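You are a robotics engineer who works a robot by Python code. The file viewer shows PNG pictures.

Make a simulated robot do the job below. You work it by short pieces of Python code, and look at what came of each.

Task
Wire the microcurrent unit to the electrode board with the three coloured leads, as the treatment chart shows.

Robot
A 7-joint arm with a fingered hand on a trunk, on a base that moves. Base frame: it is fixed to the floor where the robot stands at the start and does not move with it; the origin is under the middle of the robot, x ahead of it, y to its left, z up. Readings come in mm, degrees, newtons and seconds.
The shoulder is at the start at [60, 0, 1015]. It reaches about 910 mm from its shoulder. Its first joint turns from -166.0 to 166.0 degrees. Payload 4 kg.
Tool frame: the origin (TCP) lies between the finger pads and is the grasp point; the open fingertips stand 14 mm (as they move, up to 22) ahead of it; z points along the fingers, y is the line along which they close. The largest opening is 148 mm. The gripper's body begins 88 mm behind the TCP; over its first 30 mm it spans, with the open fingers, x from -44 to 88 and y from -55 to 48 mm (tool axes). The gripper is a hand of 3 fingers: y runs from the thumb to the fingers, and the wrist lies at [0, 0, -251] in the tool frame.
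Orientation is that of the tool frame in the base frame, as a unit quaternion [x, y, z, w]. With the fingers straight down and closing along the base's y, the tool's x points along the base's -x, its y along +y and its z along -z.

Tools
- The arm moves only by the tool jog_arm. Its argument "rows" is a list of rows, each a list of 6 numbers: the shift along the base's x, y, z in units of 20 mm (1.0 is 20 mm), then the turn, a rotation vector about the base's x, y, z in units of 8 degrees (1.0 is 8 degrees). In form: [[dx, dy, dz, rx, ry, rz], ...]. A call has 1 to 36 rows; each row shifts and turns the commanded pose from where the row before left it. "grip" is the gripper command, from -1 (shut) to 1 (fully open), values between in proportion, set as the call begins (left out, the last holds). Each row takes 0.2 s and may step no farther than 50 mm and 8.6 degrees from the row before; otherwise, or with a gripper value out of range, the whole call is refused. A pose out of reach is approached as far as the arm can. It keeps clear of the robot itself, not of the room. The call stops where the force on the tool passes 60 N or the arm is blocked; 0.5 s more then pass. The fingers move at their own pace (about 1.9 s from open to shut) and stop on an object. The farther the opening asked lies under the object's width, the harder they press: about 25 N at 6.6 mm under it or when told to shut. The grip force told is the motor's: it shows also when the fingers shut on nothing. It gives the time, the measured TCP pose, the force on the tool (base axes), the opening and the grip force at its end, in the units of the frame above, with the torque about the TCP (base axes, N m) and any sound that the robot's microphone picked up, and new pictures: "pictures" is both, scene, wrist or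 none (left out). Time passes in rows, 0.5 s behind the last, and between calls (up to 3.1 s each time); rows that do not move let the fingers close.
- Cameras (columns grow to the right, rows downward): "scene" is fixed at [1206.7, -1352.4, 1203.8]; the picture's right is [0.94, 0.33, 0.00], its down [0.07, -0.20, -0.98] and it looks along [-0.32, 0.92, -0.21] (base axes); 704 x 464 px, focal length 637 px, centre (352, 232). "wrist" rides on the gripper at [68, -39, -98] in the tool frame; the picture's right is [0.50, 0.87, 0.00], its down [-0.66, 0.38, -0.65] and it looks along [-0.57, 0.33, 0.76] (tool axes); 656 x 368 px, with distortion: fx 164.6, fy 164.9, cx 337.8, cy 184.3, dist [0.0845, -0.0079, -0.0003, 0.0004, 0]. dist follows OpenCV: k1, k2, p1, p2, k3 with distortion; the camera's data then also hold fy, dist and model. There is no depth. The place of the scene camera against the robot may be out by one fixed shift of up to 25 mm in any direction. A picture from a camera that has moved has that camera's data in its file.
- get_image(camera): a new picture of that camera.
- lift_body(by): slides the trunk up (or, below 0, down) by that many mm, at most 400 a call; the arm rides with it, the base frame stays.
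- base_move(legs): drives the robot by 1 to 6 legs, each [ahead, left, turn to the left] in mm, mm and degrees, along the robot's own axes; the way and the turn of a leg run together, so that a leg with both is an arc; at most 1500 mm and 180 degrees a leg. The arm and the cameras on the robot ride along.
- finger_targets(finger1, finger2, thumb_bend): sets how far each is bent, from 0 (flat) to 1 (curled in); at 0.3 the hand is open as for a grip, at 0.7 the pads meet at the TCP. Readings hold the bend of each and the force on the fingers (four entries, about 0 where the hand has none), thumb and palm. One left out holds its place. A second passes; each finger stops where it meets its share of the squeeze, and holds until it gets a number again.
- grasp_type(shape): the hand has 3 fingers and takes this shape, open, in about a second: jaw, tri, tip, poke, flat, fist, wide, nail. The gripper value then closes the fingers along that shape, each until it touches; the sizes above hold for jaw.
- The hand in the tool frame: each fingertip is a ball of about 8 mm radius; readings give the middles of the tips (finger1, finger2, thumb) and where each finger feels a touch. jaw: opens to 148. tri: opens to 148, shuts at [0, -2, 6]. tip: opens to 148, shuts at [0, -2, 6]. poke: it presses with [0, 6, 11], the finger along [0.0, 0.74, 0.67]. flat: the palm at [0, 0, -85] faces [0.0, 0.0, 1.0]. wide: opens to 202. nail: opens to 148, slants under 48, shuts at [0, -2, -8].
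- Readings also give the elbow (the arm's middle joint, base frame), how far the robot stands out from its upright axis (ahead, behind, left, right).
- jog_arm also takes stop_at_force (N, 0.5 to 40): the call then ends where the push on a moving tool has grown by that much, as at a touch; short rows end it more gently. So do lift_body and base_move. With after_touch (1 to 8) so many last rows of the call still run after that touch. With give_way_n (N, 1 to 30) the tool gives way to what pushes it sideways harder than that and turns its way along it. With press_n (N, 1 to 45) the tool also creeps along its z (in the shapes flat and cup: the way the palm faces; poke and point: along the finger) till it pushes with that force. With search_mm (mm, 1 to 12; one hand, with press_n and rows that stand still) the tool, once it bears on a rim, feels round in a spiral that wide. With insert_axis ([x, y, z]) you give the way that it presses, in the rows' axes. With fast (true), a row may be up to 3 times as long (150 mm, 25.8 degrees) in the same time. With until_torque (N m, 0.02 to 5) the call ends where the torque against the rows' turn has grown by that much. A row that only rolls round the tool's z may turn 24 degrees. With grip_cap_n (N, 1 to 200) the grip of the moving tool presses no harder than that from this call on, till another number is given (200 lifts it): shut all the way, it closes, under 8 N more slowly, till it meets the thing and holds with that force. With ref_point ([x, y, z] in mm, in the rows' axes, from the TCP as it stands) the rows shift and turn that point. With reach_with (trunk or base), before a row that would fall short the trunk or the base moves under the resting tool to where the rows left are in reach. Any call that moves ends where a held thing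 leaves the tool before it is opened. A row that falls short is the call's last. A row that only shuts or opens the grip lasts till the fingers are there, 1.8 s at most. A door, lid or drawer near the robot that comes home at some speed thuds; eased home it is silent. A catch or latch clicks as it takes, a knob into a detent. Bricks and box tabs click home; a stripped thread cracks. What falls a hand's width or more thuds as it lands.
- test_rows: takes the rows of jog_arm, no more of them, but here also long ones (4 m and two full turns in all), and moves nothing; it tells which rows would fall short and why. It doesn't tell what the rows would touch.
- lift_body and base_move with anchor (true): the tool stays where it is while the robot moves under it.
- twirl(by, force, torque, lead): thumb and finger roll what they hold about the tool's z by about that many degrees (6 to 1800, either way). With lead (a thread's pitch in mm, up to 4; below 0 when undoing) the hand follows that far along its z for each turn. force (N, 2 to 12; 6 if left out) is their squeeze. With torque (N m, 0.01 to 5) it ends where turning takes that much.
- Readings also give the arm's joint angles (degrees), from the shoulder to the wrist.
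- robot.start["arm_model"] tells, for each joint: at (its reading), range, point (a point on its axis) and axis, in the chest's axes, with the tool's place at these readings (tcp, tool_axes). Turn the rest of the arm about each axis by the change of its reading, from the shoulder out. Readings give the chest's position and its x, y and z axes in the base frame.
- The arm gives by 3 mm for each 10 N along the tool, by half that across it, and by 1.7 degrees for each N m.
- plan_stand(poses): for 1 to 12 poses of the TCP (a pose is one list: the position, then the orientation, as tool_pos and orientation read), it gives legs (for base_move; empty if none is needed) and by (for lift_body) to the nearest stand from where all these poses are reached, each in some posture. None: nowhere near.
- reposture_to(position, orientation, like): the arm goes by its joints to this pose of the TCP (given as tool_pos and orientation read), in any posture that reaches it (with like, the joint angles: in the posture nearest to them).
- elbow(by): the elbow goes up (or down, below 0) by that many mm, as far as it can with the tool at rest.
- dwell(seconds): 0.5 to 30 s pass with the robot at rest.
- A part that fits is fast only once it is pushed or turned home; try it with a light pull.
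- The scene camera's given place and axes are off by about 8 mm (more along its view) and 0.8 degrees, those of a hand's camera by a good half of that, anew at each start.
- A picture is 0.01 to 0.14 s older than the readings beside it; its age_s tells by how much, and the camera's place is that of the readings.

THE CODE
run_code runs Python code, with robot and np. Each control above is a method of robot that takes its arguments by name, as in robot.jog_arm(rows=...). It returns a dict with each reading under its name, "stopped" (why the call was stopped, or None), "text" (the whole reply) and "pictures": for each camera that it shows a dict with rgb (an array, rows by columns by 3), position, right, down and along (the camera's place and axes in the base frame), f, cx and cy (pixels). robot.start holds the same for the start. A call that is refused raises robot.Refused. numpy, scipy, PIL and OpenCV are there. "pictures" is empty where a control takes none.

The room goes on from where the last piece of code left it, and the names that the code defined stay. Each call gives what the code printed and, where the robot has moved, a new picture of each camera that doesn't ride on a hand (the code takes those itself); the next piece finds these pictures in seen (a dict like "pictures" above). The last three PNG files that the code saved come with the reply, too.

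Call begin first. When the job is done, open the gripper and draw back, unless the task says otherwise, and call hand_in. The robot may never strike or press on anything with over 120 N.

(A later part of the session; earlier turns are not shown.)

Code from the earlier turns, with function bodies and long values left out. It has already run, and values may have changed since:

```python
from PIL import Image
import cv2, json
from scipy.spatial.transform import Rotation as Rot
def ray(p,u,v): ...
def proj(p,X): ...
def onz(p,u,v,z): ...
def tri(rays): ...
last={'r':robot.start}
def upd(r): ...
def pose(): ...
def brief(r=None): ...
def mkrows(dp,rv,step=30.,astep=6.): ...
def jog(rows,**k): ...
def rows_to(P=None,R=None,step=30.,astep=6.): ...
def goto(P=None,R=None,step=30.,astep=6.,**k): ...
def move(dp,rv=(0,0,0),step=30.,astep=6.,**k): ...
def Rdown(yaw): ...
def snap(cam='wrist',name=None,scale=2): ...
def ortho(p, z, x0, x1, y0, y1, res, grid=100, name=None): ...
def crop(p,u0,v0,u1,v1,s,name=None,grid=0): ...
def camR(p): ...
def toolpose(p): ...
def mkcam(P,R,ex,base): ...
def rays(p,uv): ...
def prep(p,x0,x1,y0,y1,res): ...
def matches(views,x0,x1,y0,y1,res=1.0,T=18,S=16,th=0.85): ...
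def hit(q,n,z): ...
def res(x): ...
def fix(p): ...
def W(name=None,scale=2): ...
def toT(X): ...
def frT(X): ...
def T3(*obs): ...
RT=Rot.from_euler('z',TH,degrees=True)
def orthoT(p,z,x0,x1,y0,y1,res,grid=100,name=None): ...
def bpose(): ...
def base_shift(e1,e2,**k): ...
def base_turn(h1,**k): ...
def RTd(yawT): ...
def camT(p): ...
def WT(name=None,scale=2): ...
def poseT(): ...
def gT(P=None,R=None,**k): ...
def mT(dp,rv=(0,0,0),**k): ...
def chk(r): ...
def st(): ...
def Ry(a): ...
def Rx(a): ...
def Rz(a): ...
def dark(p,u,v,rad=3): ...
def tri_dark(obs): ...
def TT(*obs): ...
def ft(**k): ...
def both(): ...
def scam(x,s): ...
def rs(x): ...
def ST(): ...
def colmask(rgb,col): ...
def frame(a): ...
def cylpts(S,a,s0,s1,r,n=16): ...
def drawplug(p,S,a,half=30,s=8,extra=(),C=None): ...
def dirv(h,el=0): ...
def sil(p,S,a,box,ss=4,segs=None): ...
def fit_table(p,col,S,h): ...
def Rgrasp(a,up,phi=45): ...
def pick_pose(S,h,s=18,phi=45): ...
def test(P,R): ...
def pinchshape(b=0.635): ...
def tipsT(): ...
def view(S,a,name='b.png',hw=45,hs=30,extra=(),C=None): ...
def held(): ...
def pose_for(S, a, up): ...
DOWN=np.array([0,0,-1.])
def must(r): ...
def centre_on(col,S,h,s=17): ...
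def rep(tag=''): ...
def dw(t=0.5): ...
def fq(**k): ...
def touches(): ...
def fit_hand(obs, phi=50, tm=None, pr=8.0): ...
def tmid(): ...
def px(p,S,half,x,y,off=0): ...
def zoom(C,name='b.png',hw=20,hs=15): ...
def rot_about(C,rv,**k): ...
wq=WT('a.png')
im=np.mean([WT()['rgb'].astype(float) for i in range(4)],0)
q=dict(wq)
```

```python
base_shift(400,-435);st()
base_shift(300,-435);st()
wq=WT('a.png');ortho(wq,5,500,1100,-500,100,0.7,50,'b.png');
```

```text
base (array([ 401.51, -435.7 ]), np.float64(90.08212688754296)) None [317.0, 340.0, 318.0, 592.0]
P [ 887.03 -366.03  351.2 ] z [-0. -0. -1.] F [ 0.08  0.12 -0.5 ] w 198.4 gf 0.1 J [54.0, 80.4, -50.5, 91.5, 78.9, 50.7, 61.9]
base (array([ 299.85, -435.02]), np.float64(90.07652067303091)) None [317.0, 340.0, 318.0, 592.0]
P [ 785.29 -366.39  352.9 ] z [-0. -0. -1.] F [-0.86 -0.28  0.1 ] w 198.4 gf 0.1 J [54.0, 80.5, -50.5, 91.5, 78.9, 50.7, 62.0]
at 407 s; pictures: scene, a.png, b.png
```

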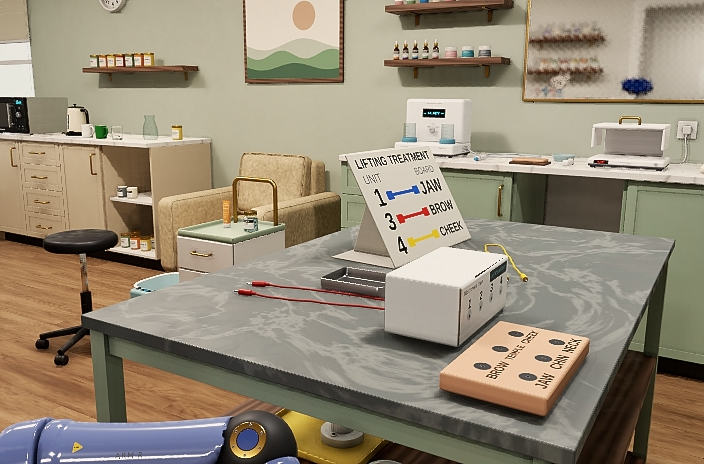

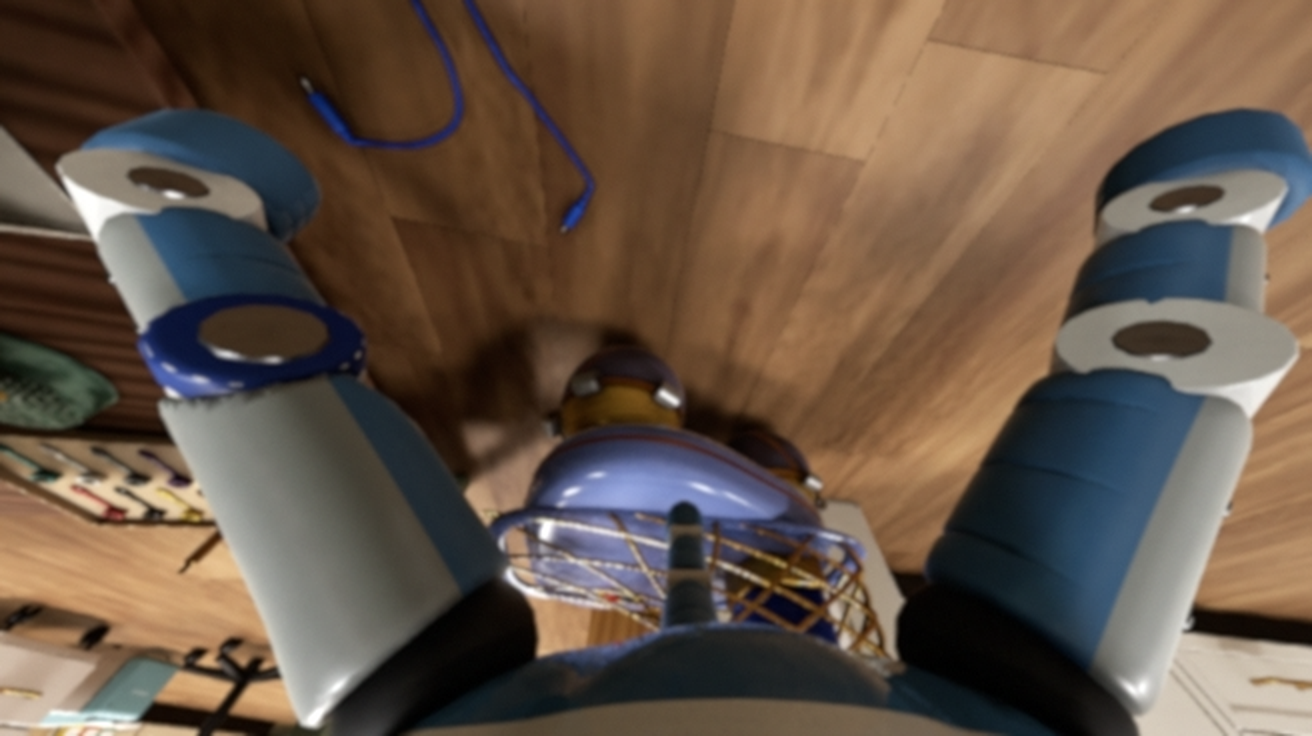

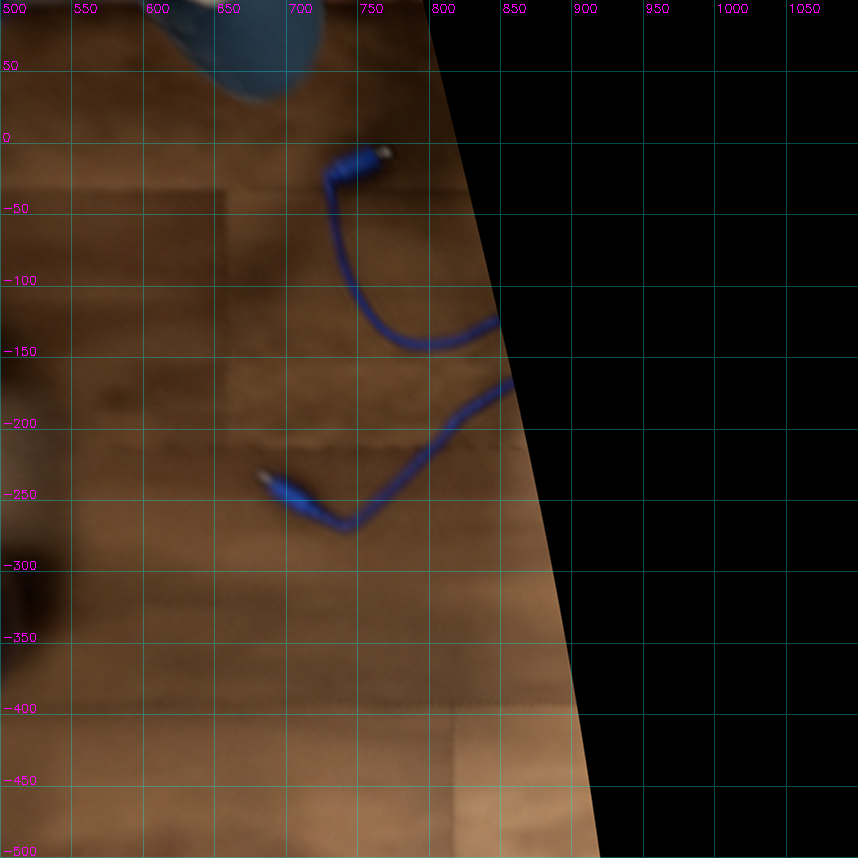

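```python
print(last['r']['trunk travel left (down, up)'])
r=upd(robot.lift_body(by=float(last['r']['trunk travel left (down, up)'][0]+2)));st();print(toT(r['elbow']))
for y in (-37,):
    test([740,-280,100],Rdown(y));test([702,-247,60],Rdown(y));test([702,-247,2],Rdown(y))
print(robot.plan_stand(poses=[list(map(float,np.r_[frT([702,-247,2]),(RT*Rdown(-37)).as_quat()]))])['text'])
```

```text
[-204.0, 386.0]
P [ 786.19 -366.3   149.8 ] z [-0. -0. -1.] F [-0.38  0.84  0.3 ] w 198.4 gf 0.1 J [54.1, 80.5, -50.3, 91.3, 78.8, 50.5, 62.0]
[ 587.09 -201.09  600.  ]
every row is in reach
fingertips at the last pose, as now bent (base frame): [[1050.0, -966.0, 112.0], [926.0, -822.0, 111.0], [1110.0, -787.0, 113.0]]
every row is in reach
fingertips at the last pose, as now bent (base frame): [[1020.0, -926.0, 72.0], [895.0, -782.0, 71.0], [1079.0, -747.0, 73.0]]
every row is in reach
fingertips at the last pose, as now bent (base frame): [[1020.0, -926.0, 14.0], [895.0, -782.0, 13.0], [1079.0, -747.0, 15.0]]
legs: []
by: 0.0
at 410 s; pictures: scene
```

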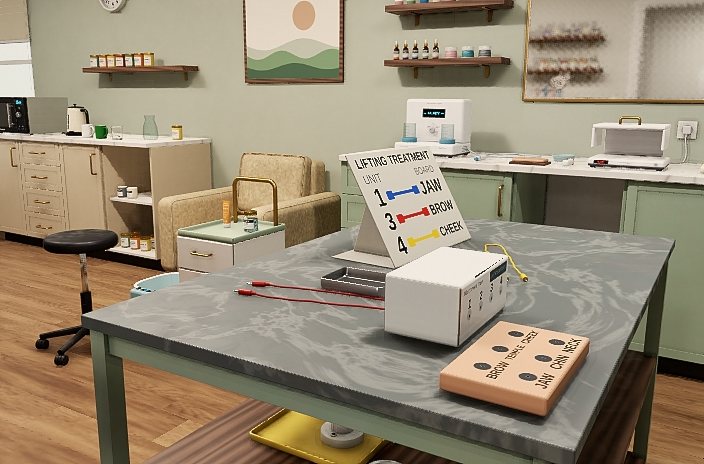

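```python
def fit_table(p,col,S,h,z=807.):
    x=np.array([S[0],S[1],h],float);m=colmask(p['rgb'],col)
    for it in range(3):
        S=np.array([x[0],x[1],z]);a=dirv(x[2]);q=proj(p,cylpts(S,a,-5,46,14));box=(*np.maximum(q.min(0).astype(int)-2,0),*np.minimum(q.max(0).astype(int)+3,[656,368]))
        w=sil(p,S,a,box,segs=[(-6,38,11)])>0.5;mm=m[box[1]:box[3],box[0]:box[2]]
        f=lambda y:((cv2.GaussianBlur(sil(p,np.array([x[0]+y[0],x[1]+y[1],z]),dirv(x[2]+y[2]),box),(0,0),1.0)-mm)*w).ravel()
        y=np.zeros(3)
        for k in range(8):
            J=np.stack([(f(y+d)-f(y-d))/0.8 for d in np.eye(3)*0.4],1);y=y-np.linalg.lstsq(J,f(y),rcond=None)[0]
        x=x+y
    return x
upd(robot.grasp_type(shape='nail'))
must(gT([740,-275,100],Rdown(-37),grip=0.3));print(toT(last['r']['elbow']))
must(gT([705,-250,45],Rdown(-37),step=10));dw();st();print(toT(last['r']['elbow']))
w=WT('a.png');x=fit_table(w,'blue',(688,-237),143,6.);print(x)
Image.fromarray(drawplug(w,[x[0],x[1],6],dirv(x[2]),45,8)).save('b.png')
```

```text
[ 547.82 -144.31  582.  ]
P [ 703.05 -249.33   41.1 ] z [ 0.    0.01 -1.  ] F [ 0.04 -0.22 -0.38] w 95.1 gf 0.0 J [40.9, 87.9, -38.4, 94.6, 92.9, 38.5, 81.0]
[ 537.53 -132.9   546.5 ]
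[ 691.33 -239.75  147.42]
at 415 s; pictures: scene, a.png, b.png
```

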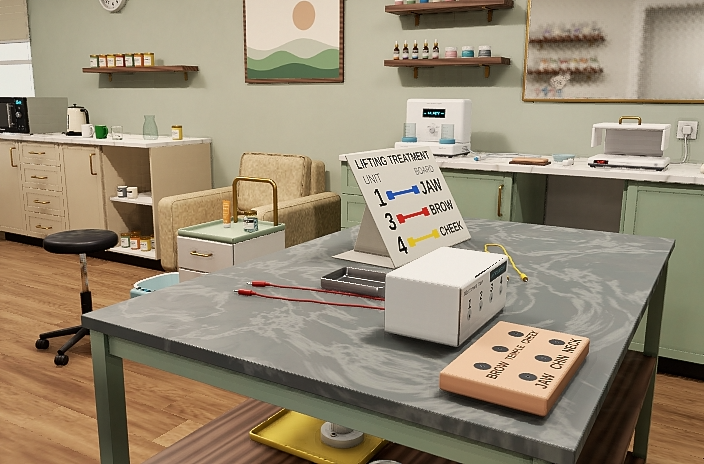

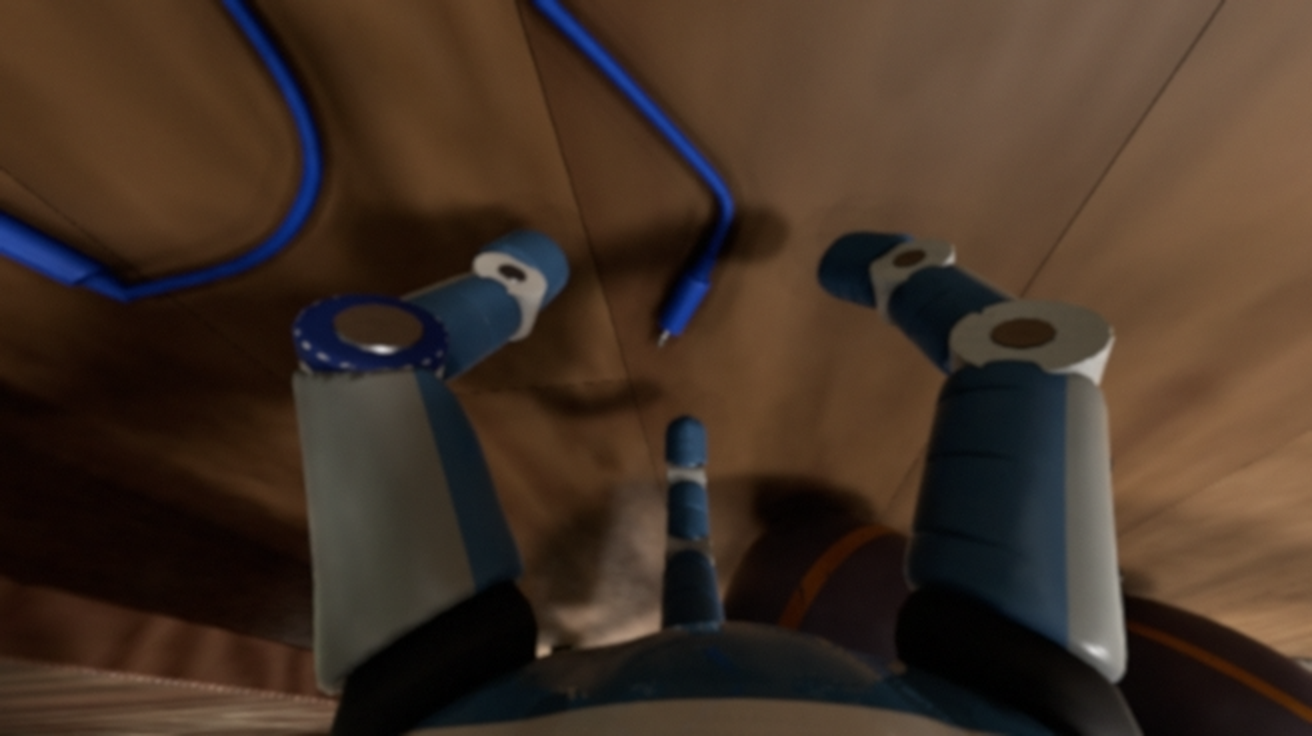

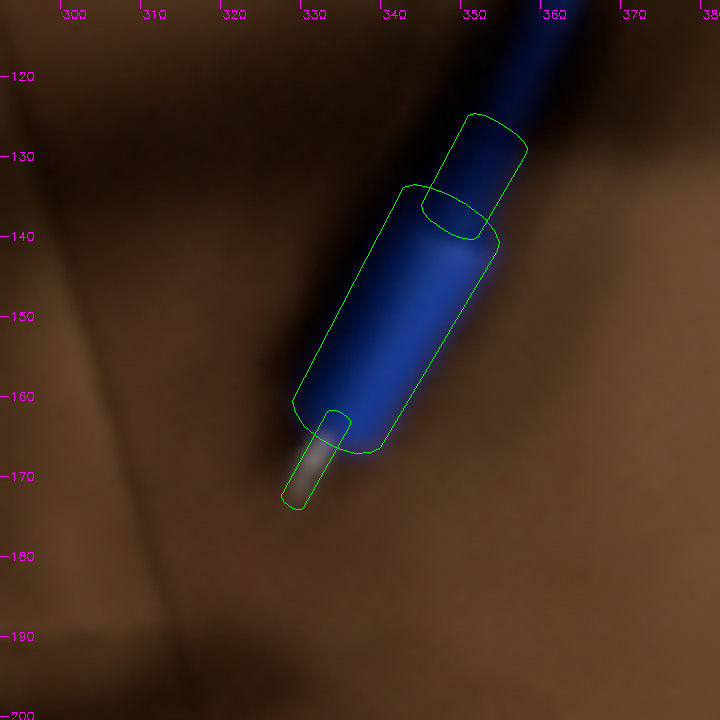

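```python
Z=[[0]*6]
def nail_pick(w,x,zs,flip,s=15,g=-0.57):
    a=dirv(x[2]);R=Rdown(x[2]+(180 if flip else 0));P=np.array([x[0],x[1],zs+14])-a*s-R.apply([0,-5,0])
    must(jog(mkrows(RT.apply(P-w['P']),RT.apply((R*w['R'].inv()).as_rotvec(degrees=True)),6,3)+Z*4,grip=g));rep('hover')
    mT([0,0,-22],step=1.5,stop_at_force=2);rep('touch')
    jog(Z*4,press_n=3);rep('press')
    jog(Z*6,grip=-1,grip_cap_n=5,press_n=3);rep('shut');print(last['r']['fingertips'],last['r']['grip_width'])
nail_pick(w,x,0,True)
w=WT();crop(w,290,110,400,220,6,'a.png',10)
mT([0,0,16],step=8);dw();rep('lift');print(last['r']['fingertips'],last['r']['grip_width'])
w=WT();crop(w,290,110,400,220,6,'b.png',10);
```

```text
hover P [ 702.87 -250.9    17.2 ] F [ 0.01 -0.12 -0.19] tips [[20.8, 11.9, -7.5], [-20.5, 12.8, -7.9]] tipz [24.58 25.29] ff [0.0, 0.0, 0.0] []
   ! stopped in row 14: the force on the tool changed by as much as was asked; the commanded pose now lies on the row's line, as far along as the tool got
touch P [ 703.49 -251.38   -0.8 ] F [-1.58 -0.74  5.3 ] tips [[21.0, 11.5, -8.7], [-21.7, 11.7, -8.1]] tipz [7.78 7.5 ] ff [1.2, 1.9, 0.1] ['touch: [[18.8, 7.9, -1.3], [-16.3, 9.9, 0.0], [0.7, -24.1, -0.6]]']
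press P [ 703.43 -251.6    -0.5 ] F [-1.42  0.    4.53] tips [[20.8, 11.5, -8.5], [-21.7, 11.7, -8.1]] tipz [7.91 7.75] ff [2.0, 0.8, 0.1] ['touch: [[18.0, 7.9, -0.4], [-17.1, 9.4, -0.7], [0.4, -23.1, 0.2]]']
shut P [ 703.64 -251.15   -0.7 ] F [0.4  0.04 2.26] tips [[10.6, 7.3, -9.6], [-9.7, 7.5, -8.5]] tipz [8.85 7.92] ff [2.0, 2.3, 0.0] ['touch: [[11.4, 1.8, -7.5], [-9.8, 1.3, -8.7], [0.3, -10.4, -7.2]]']
[[10.6, 7.3, -9.6], [-9.7, 7.5, -8.5], [-0.4, -16.1, -7.5]] 14.9
lift P [ 702.26 -252.36   14.4 ] F [-0.28  0.41 -0.01] tips [[10.7, 6.8, -10.2], [-9.7, 7.5, -8.5]] tipz [24.58 23.01] ff [1.9, 2.2, 0.1] ['touch: [[9.8, 1.5, -8.8], [-10.2, 1.3, -8.0], [-0.4, -12.2, -6.9]]']
[[10.7, 6.8, -10.2], [-9.7, 7.5, -8.5], [-0.4, -16.1, -7.5]] 14.1
at 425 s; pictures: scene, a.png, b.png
```

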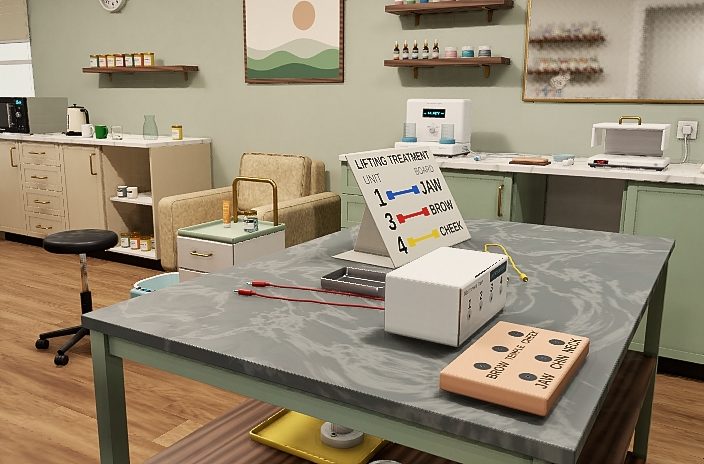

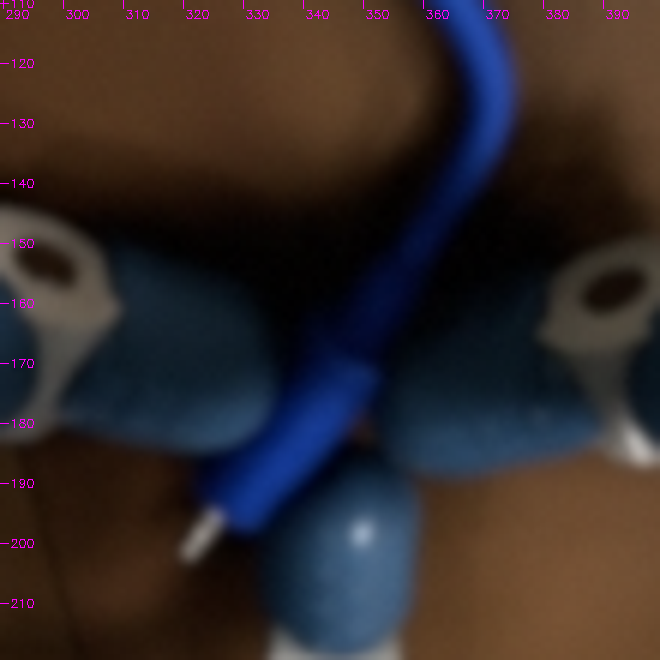

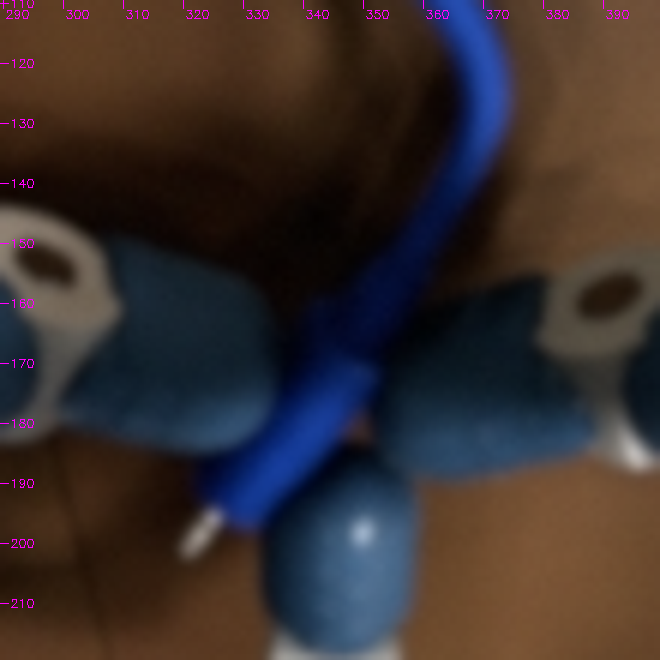

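```python
jog(Z*6,grip=-1,grip_cap_n=10);rep('10N')
must(mT([20,-15,100],step=8));dw();rep('up');print(toT(last['r']['elbow']))
w=WT();crop(w,290,110,400,220,6,'b.png',10)
must(mT([60,-30,60],step=10));rep()
r=upd(robot.lift_body(by=300));rep();st();print(toT(r['elbow']))
w=WT('a.png');crop(w,290,110,400,220,6,'c.png',10);
```

```text
10N P [ 702.17 -252.38   14.4 ] F [-0.16 -0.18  0.34] tips [[7.1, 6.7, -10.8], [-7.5, 7.1, -10.7]] tipz [25.2  25.19] ff [6.0, 6.7, 0.1] ['touch: [[4.4, 2.1, -5.7], [-4.7, 2.2, -6.0], [0.2, -11.9, -7.4]]']
up P [ 723.31 -266.7   115.5 ] F [-0.1   0.06  0.17] tips [[6.5, 7.3, -9.9], [-7.5, 7.1, -10.7]] tipz [125.41 126.29] ff [6.5, 7.1, 0.2] ['touch: [[4.6, 2.5, -6.3], [-5.2, 2.0, -6.7], [0.3, -9.8, -6.8]]']
[ 537.92 -139.56  599.5 ]
 P [ 782.65 -295.29  176.1 ] F [-0.26  0.25 -0.1 ] tips [[6.5, 7.3, -9.9], [-7.2, 7.3, -11.2]] tipz [186.01 187.39] ff [6.8, 7.5, 0.0] ['touch: [[3.3, 3.3, -6.0], [-5.9, 2.2, -6.2], [0.1, -10.9, -7.1]]']
 P [ 783.3  -295.96  474.3 ] F [-0.32  0.55 -0.4 ] tips [[6.5, 7.3, -9.9], [-7.2, 7.3, -11.2]] tipz [484.21 485.59] ff [6.8, 7.5, 0.0] ['touch: [[3.8, 3.1, -5.7], [-5.3, 1.4, -5.9], [0.2, -11.4, -6.9]]']
P [ 783.3  -295.96  474.3 ] z [-0.01 -0.   -1.  ] F [-0.32  0.55 -0.4 ] w 12.3 gf 10.1 J [45.6, 76.8, -51.6, 92.2, 74.6, 52.5, 84.9]
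   > touch: [[3.8, 3.1, -5.7], [-5.3, 1.4, -5.9], [0.2, -11.4, -6.9]]
[ 556.94 -160.26  917.4 ]
at 437 s; pictures: scene, b.png, a.png, c.png
```

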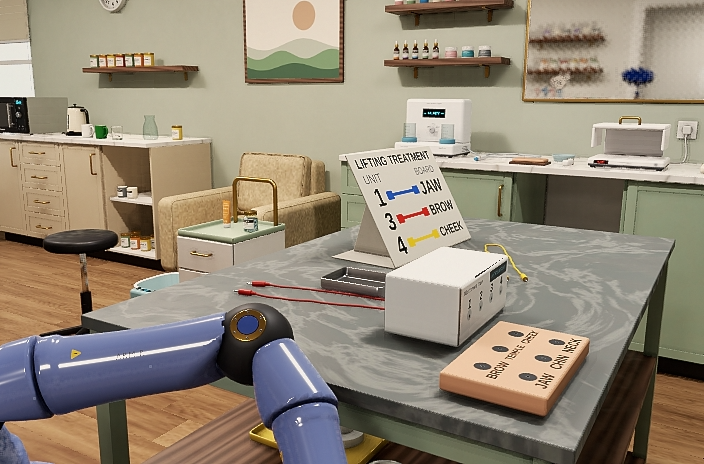

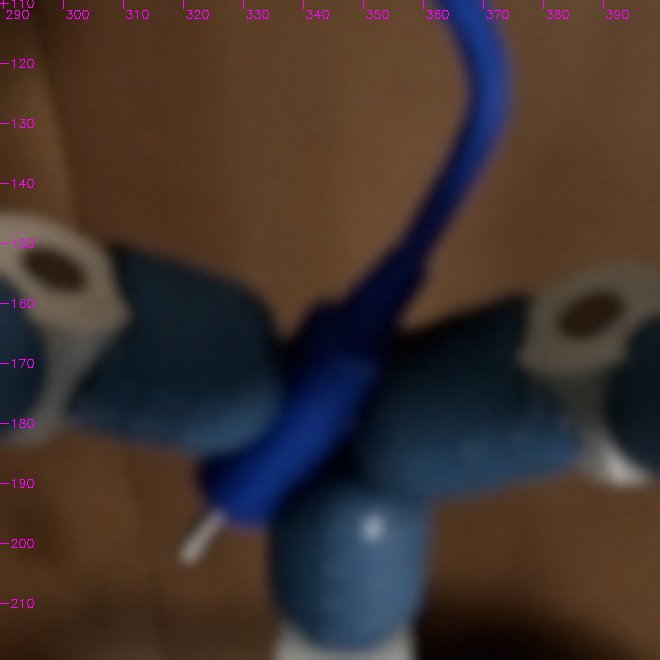

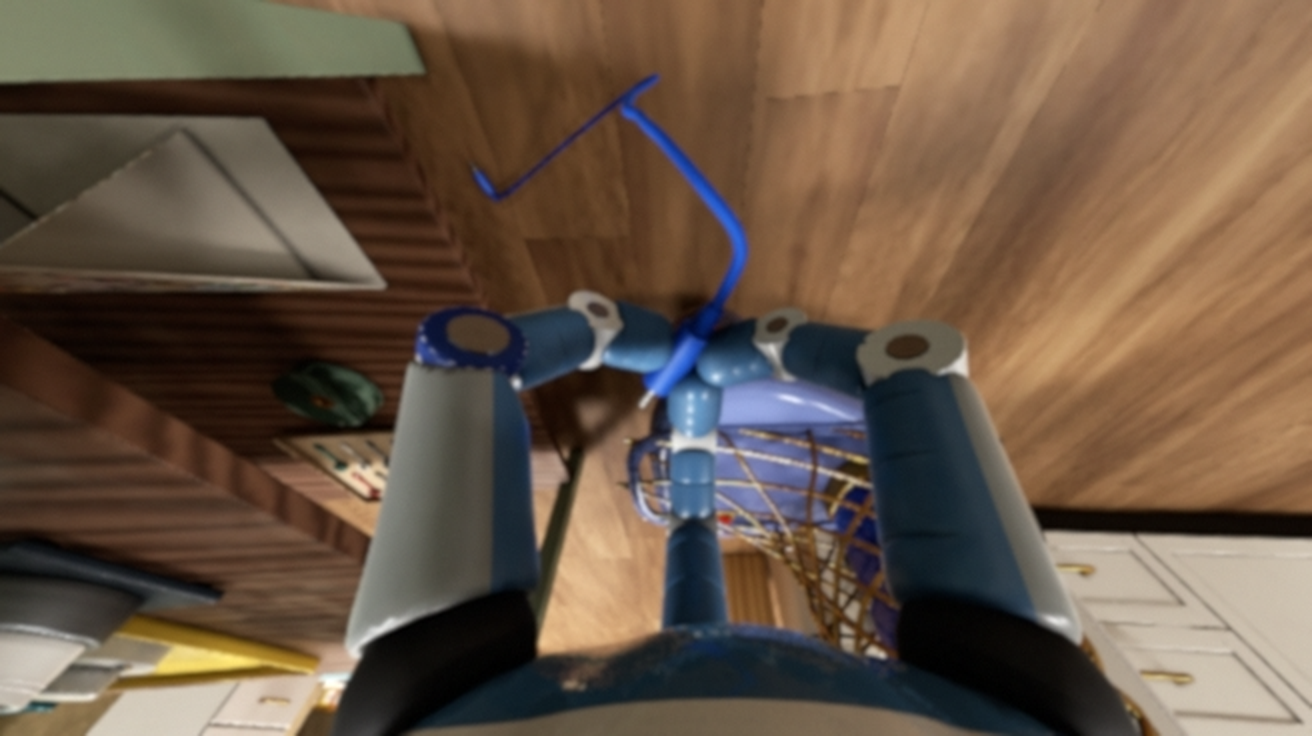

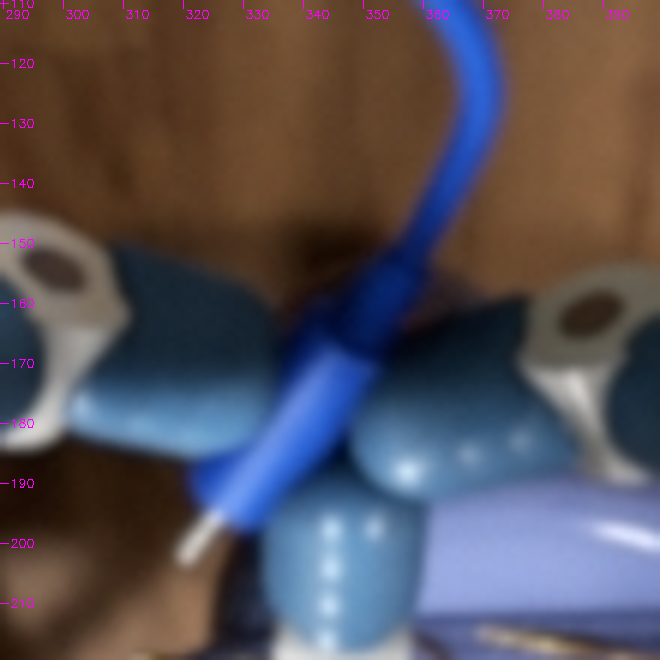

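```python
r=upd(robot.lift_body(by=280));must(r);rep()
must(mT([0,0,200],step=12));rep();st()
w=WT('a.png');crop(w,290,110,400,220,6,'c.png',10)
P,R=poseT();print(R.apply([1,0,0]))
for yw,tl,tg in [(0,0,[780,-250,1250]),(0,0,[700,-150,1300]),(120,0,[780,-250,1200])]:
    test(tg,Rz(yw)*R)
```

```text
P [ 784.37 -295.23  755.4 ] F [ 0.84 -0.13 -0.1 ] tips [[6.5, 7.3, -9.9], [-7.2, 7.3, -11.2]] tipz [765.31 766.69] ff [7.0, 7.9, 0.0] ['touch: [[3.9, 3.2, -4.7], [-5.0, 1.9, -5.9], [0.0, -10.5, -6.7]]']
 P [ 784.04 -294.17  953.1 ] F [ 0.58  0.63 -1.  ] tips [[6.5, 7.3, -9.9], [-7.2, 7.3, -11.2]] tipz [963.01 964.39] ff [7.2, 8.2, 0.1] ['touch: [[4.3, 2.7, -4.6], [-4.9, 3.0, -6.1], [0.0, -11.2, -6.6]]']
P [ 784.04 -294.17  953.1 ] z [-0.01 -0.   -1.  ] F [ 0.58  0.63 -1.  ] w 12.4 gf 10.3 J [38.0, 58.1, -67.4, 95.8, 57.6, 68.2, 92.1]
   > touch: [[4.3, 2.7, -4.6], [-4.9, 3.0, -6.1], [0.0, -11.2, -6.6]]
[ 0.84 -0.54 -0.01]
every row is in reach
fingertips at the last pose, as now bent (base frame): [[1074.0, -847.0, 1260.0], [1064.0, -838.0, 1261.0], [1085.0, -826.0, 1258.0]]
every row is in reach
fingertips at the last pose, as now bent (base frame): [[1017.0, -733.0, 1310.0], [1007.0, -723.0, 1311.0], [1028.0, -712.0, 1308.0]]
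every row is in reach
fingertips at the last pose, as now bent (base frame): [[1083.0, -832.0, 1210.0], [1079.0, -846.0, 1211.0], [1059.0, -833.0, 1208.0]]
at 448 s; pictures: scene, a.png, c.png
```

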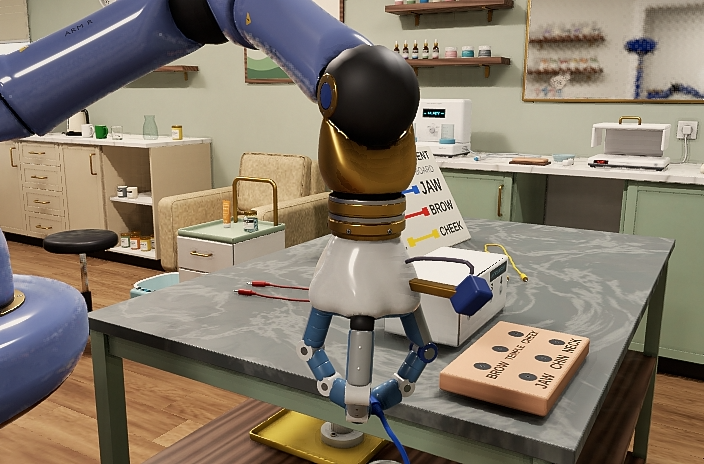

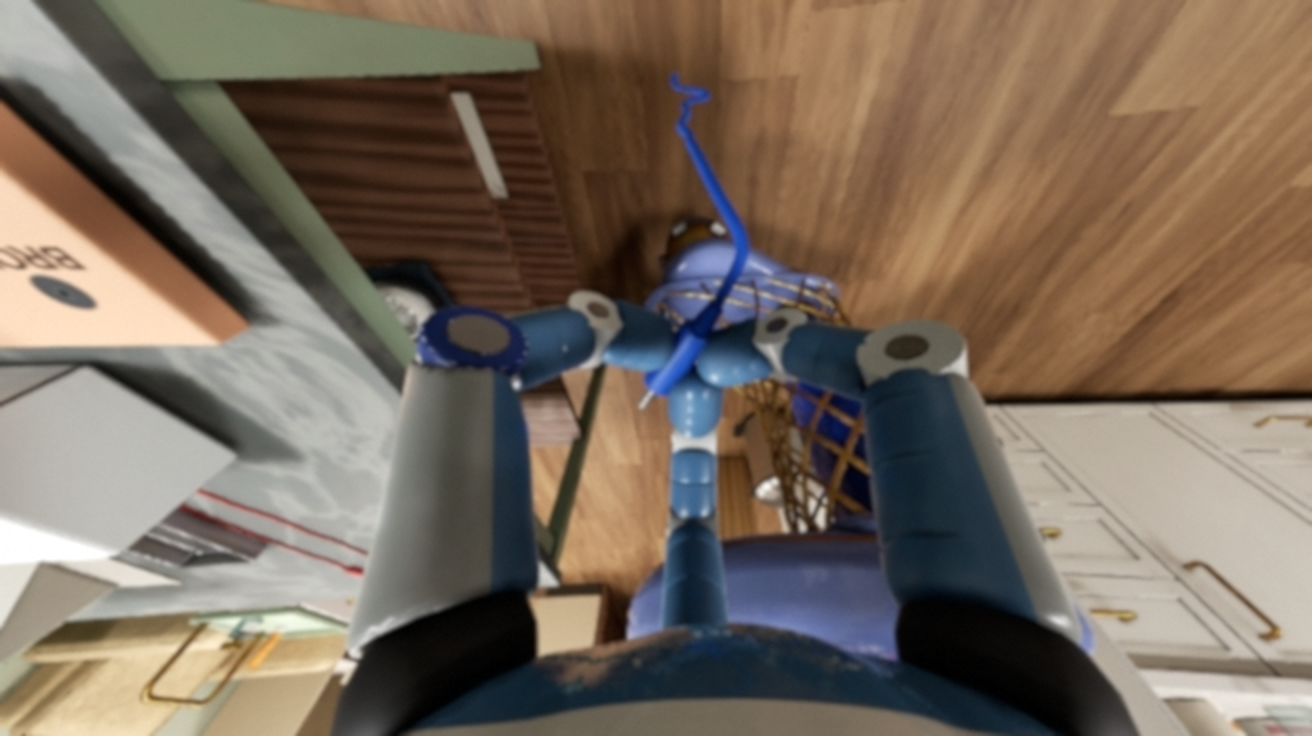

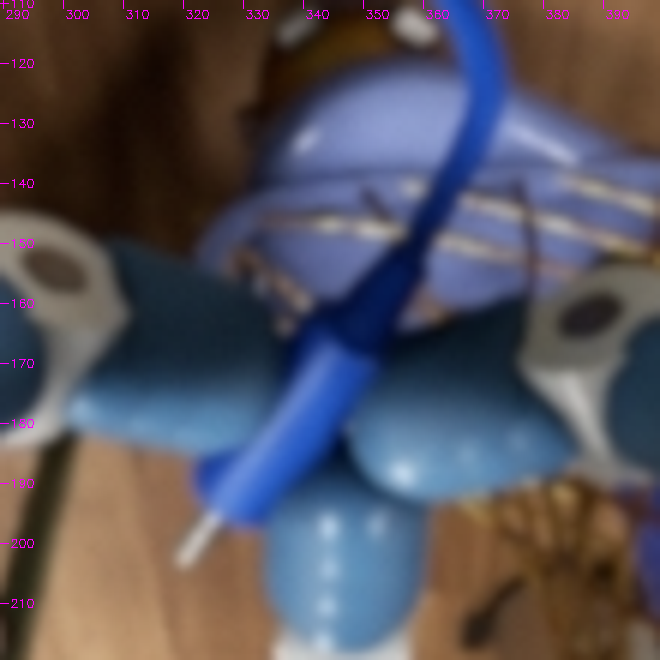

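```python
must(gT([770,-270,1100],step=12));rep()
for k in range(3):
    must(mT([0,0,0],[0,0,76],astep=3));rep()
st()
P,R=poseT();xh=R.apply([1,0,0]);ax=np.cross(xh,DOWN);ax/=np.linalg.norm(ax);print(xh)
R1=Rot.from_rotvec(ax*45,degrees=True)*R;R2=Rot.from_rotvec(ax*85,degrees=True)*R
test([870,-250,1400],R1)
must(gT([870,-250,1400],R1,step=12,astep=2));rep();st()
test([900,-240,1700],R2)
w=WT('a.png');crop(w,290,110,400,220,6,'c.png',10);
```

```text
P [ 769.43 -271.1  1099.1 ] F [ 0.98 -0.3   1.1 ] tips [[6.5, 7.3, -9.9], [-7.2, 7.3, -11.2]] tipz [1109.01 1110.39] ff [6.1, 6.7, 0.0] ['touch: [[4.2, 1.5, -5.3], [-5.1, 2.5, -7.5], [-0.2, -11.2, -7.0]]']
 P [ 770.45 -273.03 1100.5 ] F [ 0.16  1.16 -1.1 ] tips [[6.5, 7.3, -9.9], [-7.2, 7.3, -11.2]] tipz [1110.4  1111.75] ff [6.5, 7.1, 0.0] ['touch: [[3.2, 2.8, -4.4], [-5.0, 2.5, -6.9], [-0.3, -11.7, -6.9]]']
 P [ 769.29 -272.87 1100.8 ] F [-0.07  0.8  -0.3 ] tips [[6.5, 7.3, -9.9], [-7.2, 7.3, -11.2]] tipz [1110.7  1112.02] ff [6.6, 7.3, 0.0] ['touch: [[3.7, 2.1, -4.9], [-3.7, 2.3, -6.8], [-0.4, -10.8, -6.7]]']
 P [ 768.65 -271.78 1099.6 ] F [0.08 0.12 0.  ] tips [[6.5, 7.3, -9.9], [-7.2, 7.3, -11.2]] tipz [1109.5  1110.89] ff [6.7, 7.4, 0.1] ['touch: [[3.6, 1.4, -4.7], [-3.9, 1.8, -6.6], [-0.2, -11.1, -7.6]]']
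P [ 768.65 -271.78 1099.6 ] z [ 0.    0.01 -1.  ] F [0.08 0.12 0.  ] w 12.1 gf 10.2 J [56.2, 25.4, -29.3, 89.0, 13.4, 68.7, -102.7]
   > touch: [[3.6, 1.4, -4.7], [-3.9, 1.8, -6.6], [-0.2, -11.1, -7.6]]
[-0.97 -0.26 -0.01]
every row is in reach
fingertips at the last pose, as now bent (base frame): [[1151.0, -849.0, 1403.0], [1160.0, -848.0, 1413.0], [1158.0, -872.0, 1407.0]]
 P [ 868.78 -250.8  1399.9 ] F [ 0.2   0.04 -0.6 ] tips [[6.5, 7.3, -9.9], [-7.2, 7.3, -11.2]] tipz [1402.26 1412.89] ff [6.9, 7.4, 0.0] ['touch: [[3.7, 1.7, -6.0], [-3.9, 1.7, -5.7], [0.1, -10.1, -8.0]]']
P [ 868.78 -250.8  1399.9 ] z [ 0.68  0.18 -0.7 ] F [ 0.2   0.04 -0.6 ] w 12.1 gf 9.8 J [55.7, 12.1, -30.3, 65.9, 13.6, 58.9, -100.2]
   > touch: [[3.7, 1.7, -6.0], [-3.9, 1.7, -5.7], [0.1, -10.1, -8.0]]
would fall short: row 2 (row 2: the arm is stretched; short by 55.0 mm and 7.0 degrees; no clear posture reaches the last pose from here; it does with the base 0.0 mm ahead and -200.0 to the left; it does with the tool turned by [2.0, -30.0, 0.0] degrees about the base axes; with reach_with the robot looks for a place from which the rows are in reach)
fingertips at the last pose, as now bent (base frame): [[1184.0, -845.0, 1694.0], [1185.0, -845.0, 1708.0], [1187.0, -868.0, 1701.0]]
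at 474 s; pictures: scene, a.png, c.png
```

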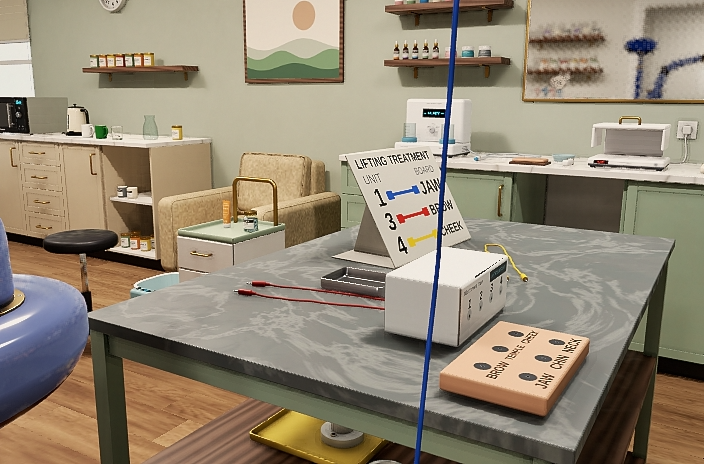

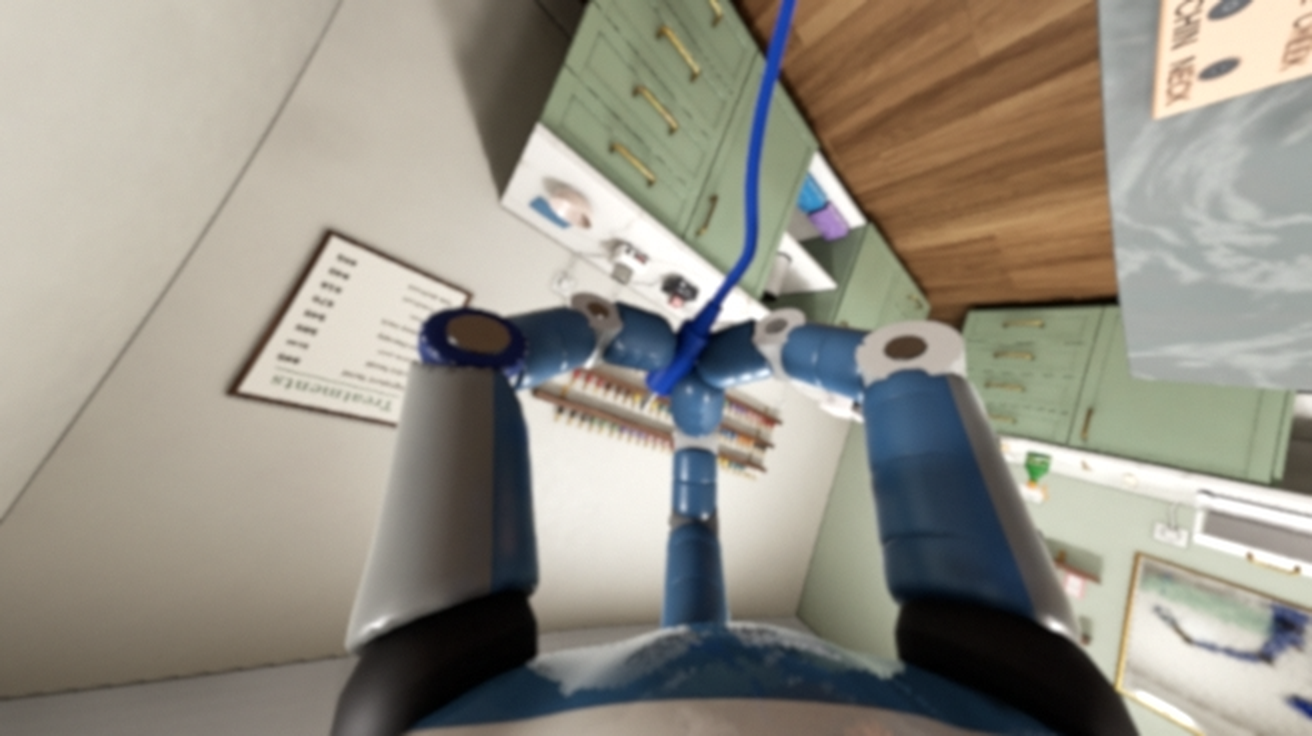

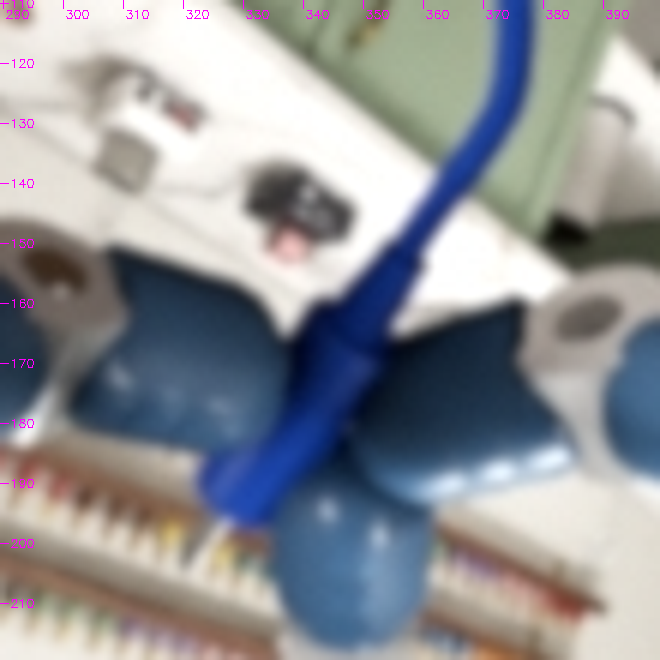

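```python
R3=Rot.from_rotvec(ax*105,degrees=True)*R
test([860,-250,1770],R3)
must(gT([860,-250,1770],R3,step=12,astep=2));rep();st()
s=ST();crop(s,300,100,600,464,3,'a.png',20)
Sh=np.array([300,-375,0.]);P,R=poseT()
for an in (20,40,55): test(Sh+Rz(an).apply(P-Sh),Rz(an)*R)
```

```text
every row is in reach
fingertips at the last pose, as now bent (base frame): [[1146.0, -846.0, 1761.0], [1141.0, -846.0, 1774.0], [1146.0, -869.0, 1768.0]]
 P [ 860.68 -249.25 1768.2 ] F [ 0.43 -0.11  0.5 ] tips [[6.5, 7.3, -9.9], [-7.2, 7.3, -11.2]] tipz [1759.33 1772.19] ff [7.0, 7.7, 0.1] ['touch: [[3.9, 1.9, -5.5], [-3.1, 1.6, -5.8], [-0.1, -10.5, -7.3]]']
P [ 860.68 -249.25 1768.2 ] z [0.93 0.25 0.27] F [ 0.43 -0.11  0.5 ] w 12.1 gf 9.9 J [63.3, 14.4, -27.7, 35.4, 28.5, 27.2, -105.0]
   > touch: [[3.9, 1.9, -5.5], [-3.1, 1.6, -5.8], [-0.1, -10.5, -7.3]]
every row is in reach
fingertips at the last pose, as now bent (base frame): [[1106.0, -653.0, 1759.0], [1102.0, -655.0, 1773.0], [1115.0, -674.0, 1766.0]]
every row is in reach
fingertips at the last pose, as now bent (base frame): [[1004.0, -485.0, 1759.0], [1001.0, -488.0, 1773.0], [1019.0, -502.0, 1766.0]]
every row is in reach
fingertips at the last pose, as now bent (base frame): [[893.0, -387.0, 1759.0], [890.0, -391.0, 1773.0], [912.0, -400.0, 1766.0]]
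at 485 s; pictures: scene, a.png
```

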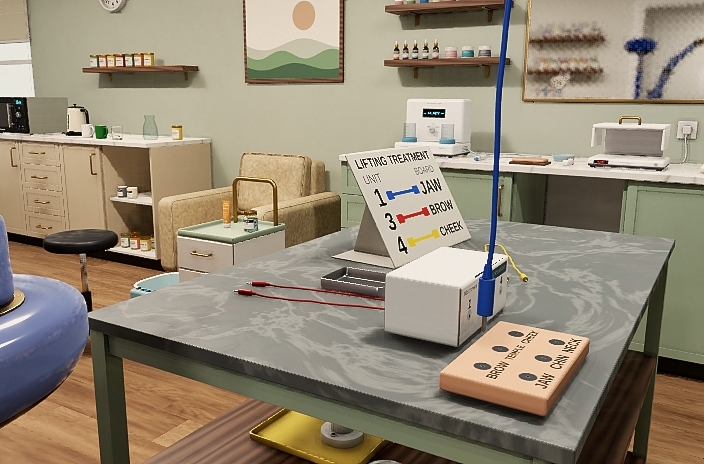

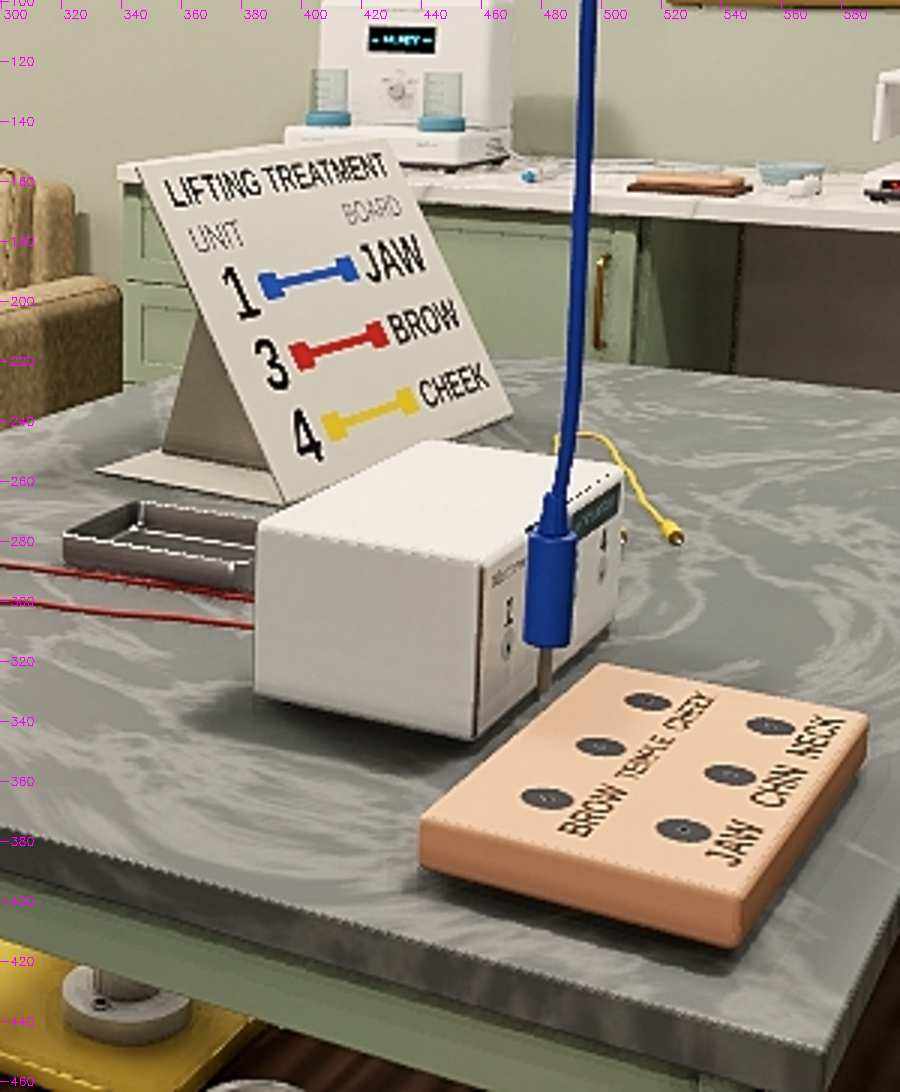

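```python
def swing(an):
    p,h=bpose();Sh=np.r_[p,0]+dirv(h)*60
    n=int(np.ceil(abs(an)/15))
    for i in range(n):
        P,R=poseT();must(gT(Sh+Rz(an/n).apply(P-Sh),Rz(an/n)*R,step=12,astep=2))
swing(62);rep();st()
must(base_shift(850,-420));rep()
must(base_turn(136));must(base_shift(1030,-370));rep();st()
```

```text
P [ 453.74  179.51 1767.8 ] F [ 0.13  0.34 -0.2 ] tips [[6.5, 7.3, -9.9], [-7.2, 7.3, -11.2]] tipz [1758.91 1771.76] ff [7.1, 7.7, 0.0] ['touch: [[3.8, 2.7, -5.9], [-4.7, 2.0, -5.4], [0.3, -10.3, -7.6]]']
P [ 453.74  179.51 1767.8 ] z [0.22 0.94 0.27] F [ 0.13  0.34 -0.2 ] w 12.2 gf 10.2 J [13.8, 13.6, -6.0, 35.3, 13.1, 26.2, -98.6]
   > touch: [[3.8, 2.7, -5.9], [-4.7, 2.0, -5.4], [0.3, -10.3, -7.6]]
base (array([ 848.58, -423.17]), np.float64(89.54390026603974)) None [624.0, 339.0, 326.0, 318.0]
 P [1008.41  189.86 1768.7 ] F [-0.1  -0.02 -1.1 ] tips [[6.5, 7.3, -9.9], [-7.2, 7.3, -11.2]] tipz [1759.83 1772.7 ] ff [7.1, 7.7, 0.1] ['touch: [[4.2, 3.1, -5.3], [-3.5, 1.9, -6.2], [0.3, -10.4, -7.2]]']
base (array([ 848.62, -423.37]), np.float64(135.7329749913834)) None [624.0, 350.0, 322.0, 287.0]
base (array([1032.66, -366.25]), np.float64(135.5883610291333)) None [624.0, 349.0, 318.0, 302.0]
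 P [ 701.87  172.75 1768.7 ] F [-0.34  0.64 -0.9 ] tips [[6.5, 7.3, -9.9], [-7.2, 7.3, -11.2]] tipz [1759.83 1772.7 ] ff [7.0, 7.8, 0.0] ['touch: [[4.7, 2.8, -6.4], [-3.9, 3.0, -5.4], [0.2, -9.9, -8.2]]']
P [ 701.87  172.75 1768.7 ] z [-0.52  0.81  0.27] F [-0.34  0.64 -0.9 ] w 12.2 gf 10.4 J [13.9, 13.6, -5.9, 35.3, 13.2, 26.2, -98.8]
   > touch: [[4.7, 2.8, -6.4], [-3.9, 3.0, -5.4], [0.2, -9.9, -8.2]]
at 507 s; pictures: scene
```

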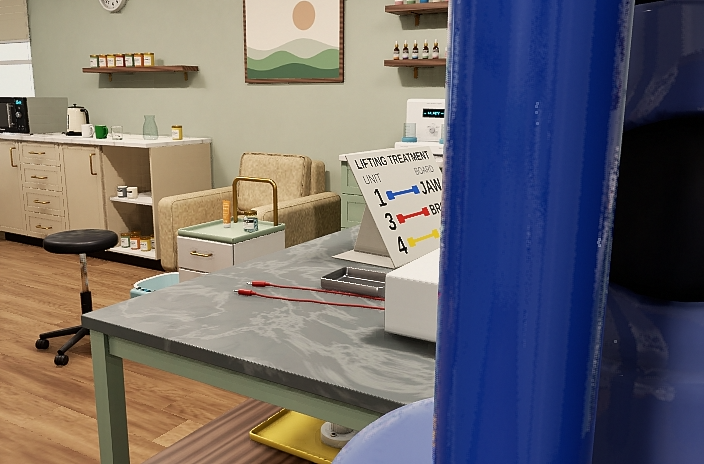

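```python
swing(12)
for p in [(1165,-248),(1245,-150),(1290,-40),(1300,300)]:
    must(base_shift(*p))
must(base_turn(180));must(base_shift(1255,260));rep();st()
s=ST();crop(s,340,60,640,420,3,'a.png',20);
```

```text
base (array([1165.15, -247.41]), np.float64(135.49778453349285)) None [640.0, 350.0, 319.0, 320.0]
base (array([1246.37, -148.56]), np.float64(135.68371103958088)) None [640.0, 353.0, 319.0, 298.0]
base (array([1287.68,  -41.33]), np.float64(135.77905579624803)) None [640.0, 339.0, 327.0, 304.0]
base (array([1310.96,  299.35]), np.float64(135.60107678758988)) None [640.0, 329.0, 319.0, 306.0]
base (array([1311.  ,  299.16]), np.float64(180.67321219114476)) None [640.0, 352.0, 324.0, 318.0]
base (array([1256.51,  260.18]), np.float64(180.7496206867461)) None [640.0, 313.0, 318.0, 309.0]
 P [ 623.56  288.19 1769.4 ] F [ 1.04 -0.09 -0.1 ] tips [[6.5, 7.3, -9.9], [-7.2, 7.3, -11.2]] tipz [1760.54 1773.4 ] ff [7.1, 7.3, 0.0] ['touch: [[4.0, 3.5, -5.9], [-3.4, 2.9, -5.9], [-0.1, -10.6, -8.0]]']
P [ 623.56  288.19 1769.4 ] z [-0.96  0.01  0.27] F [ 1.04 -0.09 -0.1 ] w 12.2 gf 9.7 J [4.2, 13.5, -1.8, 35.2, 9.8, 26.2, -96.9]
   > touch: [[4.0, 3.5, -5.9], [-3.4, 2.9, -5.9], [-0.1, -10.6, -8.0]]
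at 526 s; pictures: scene, a.png
```

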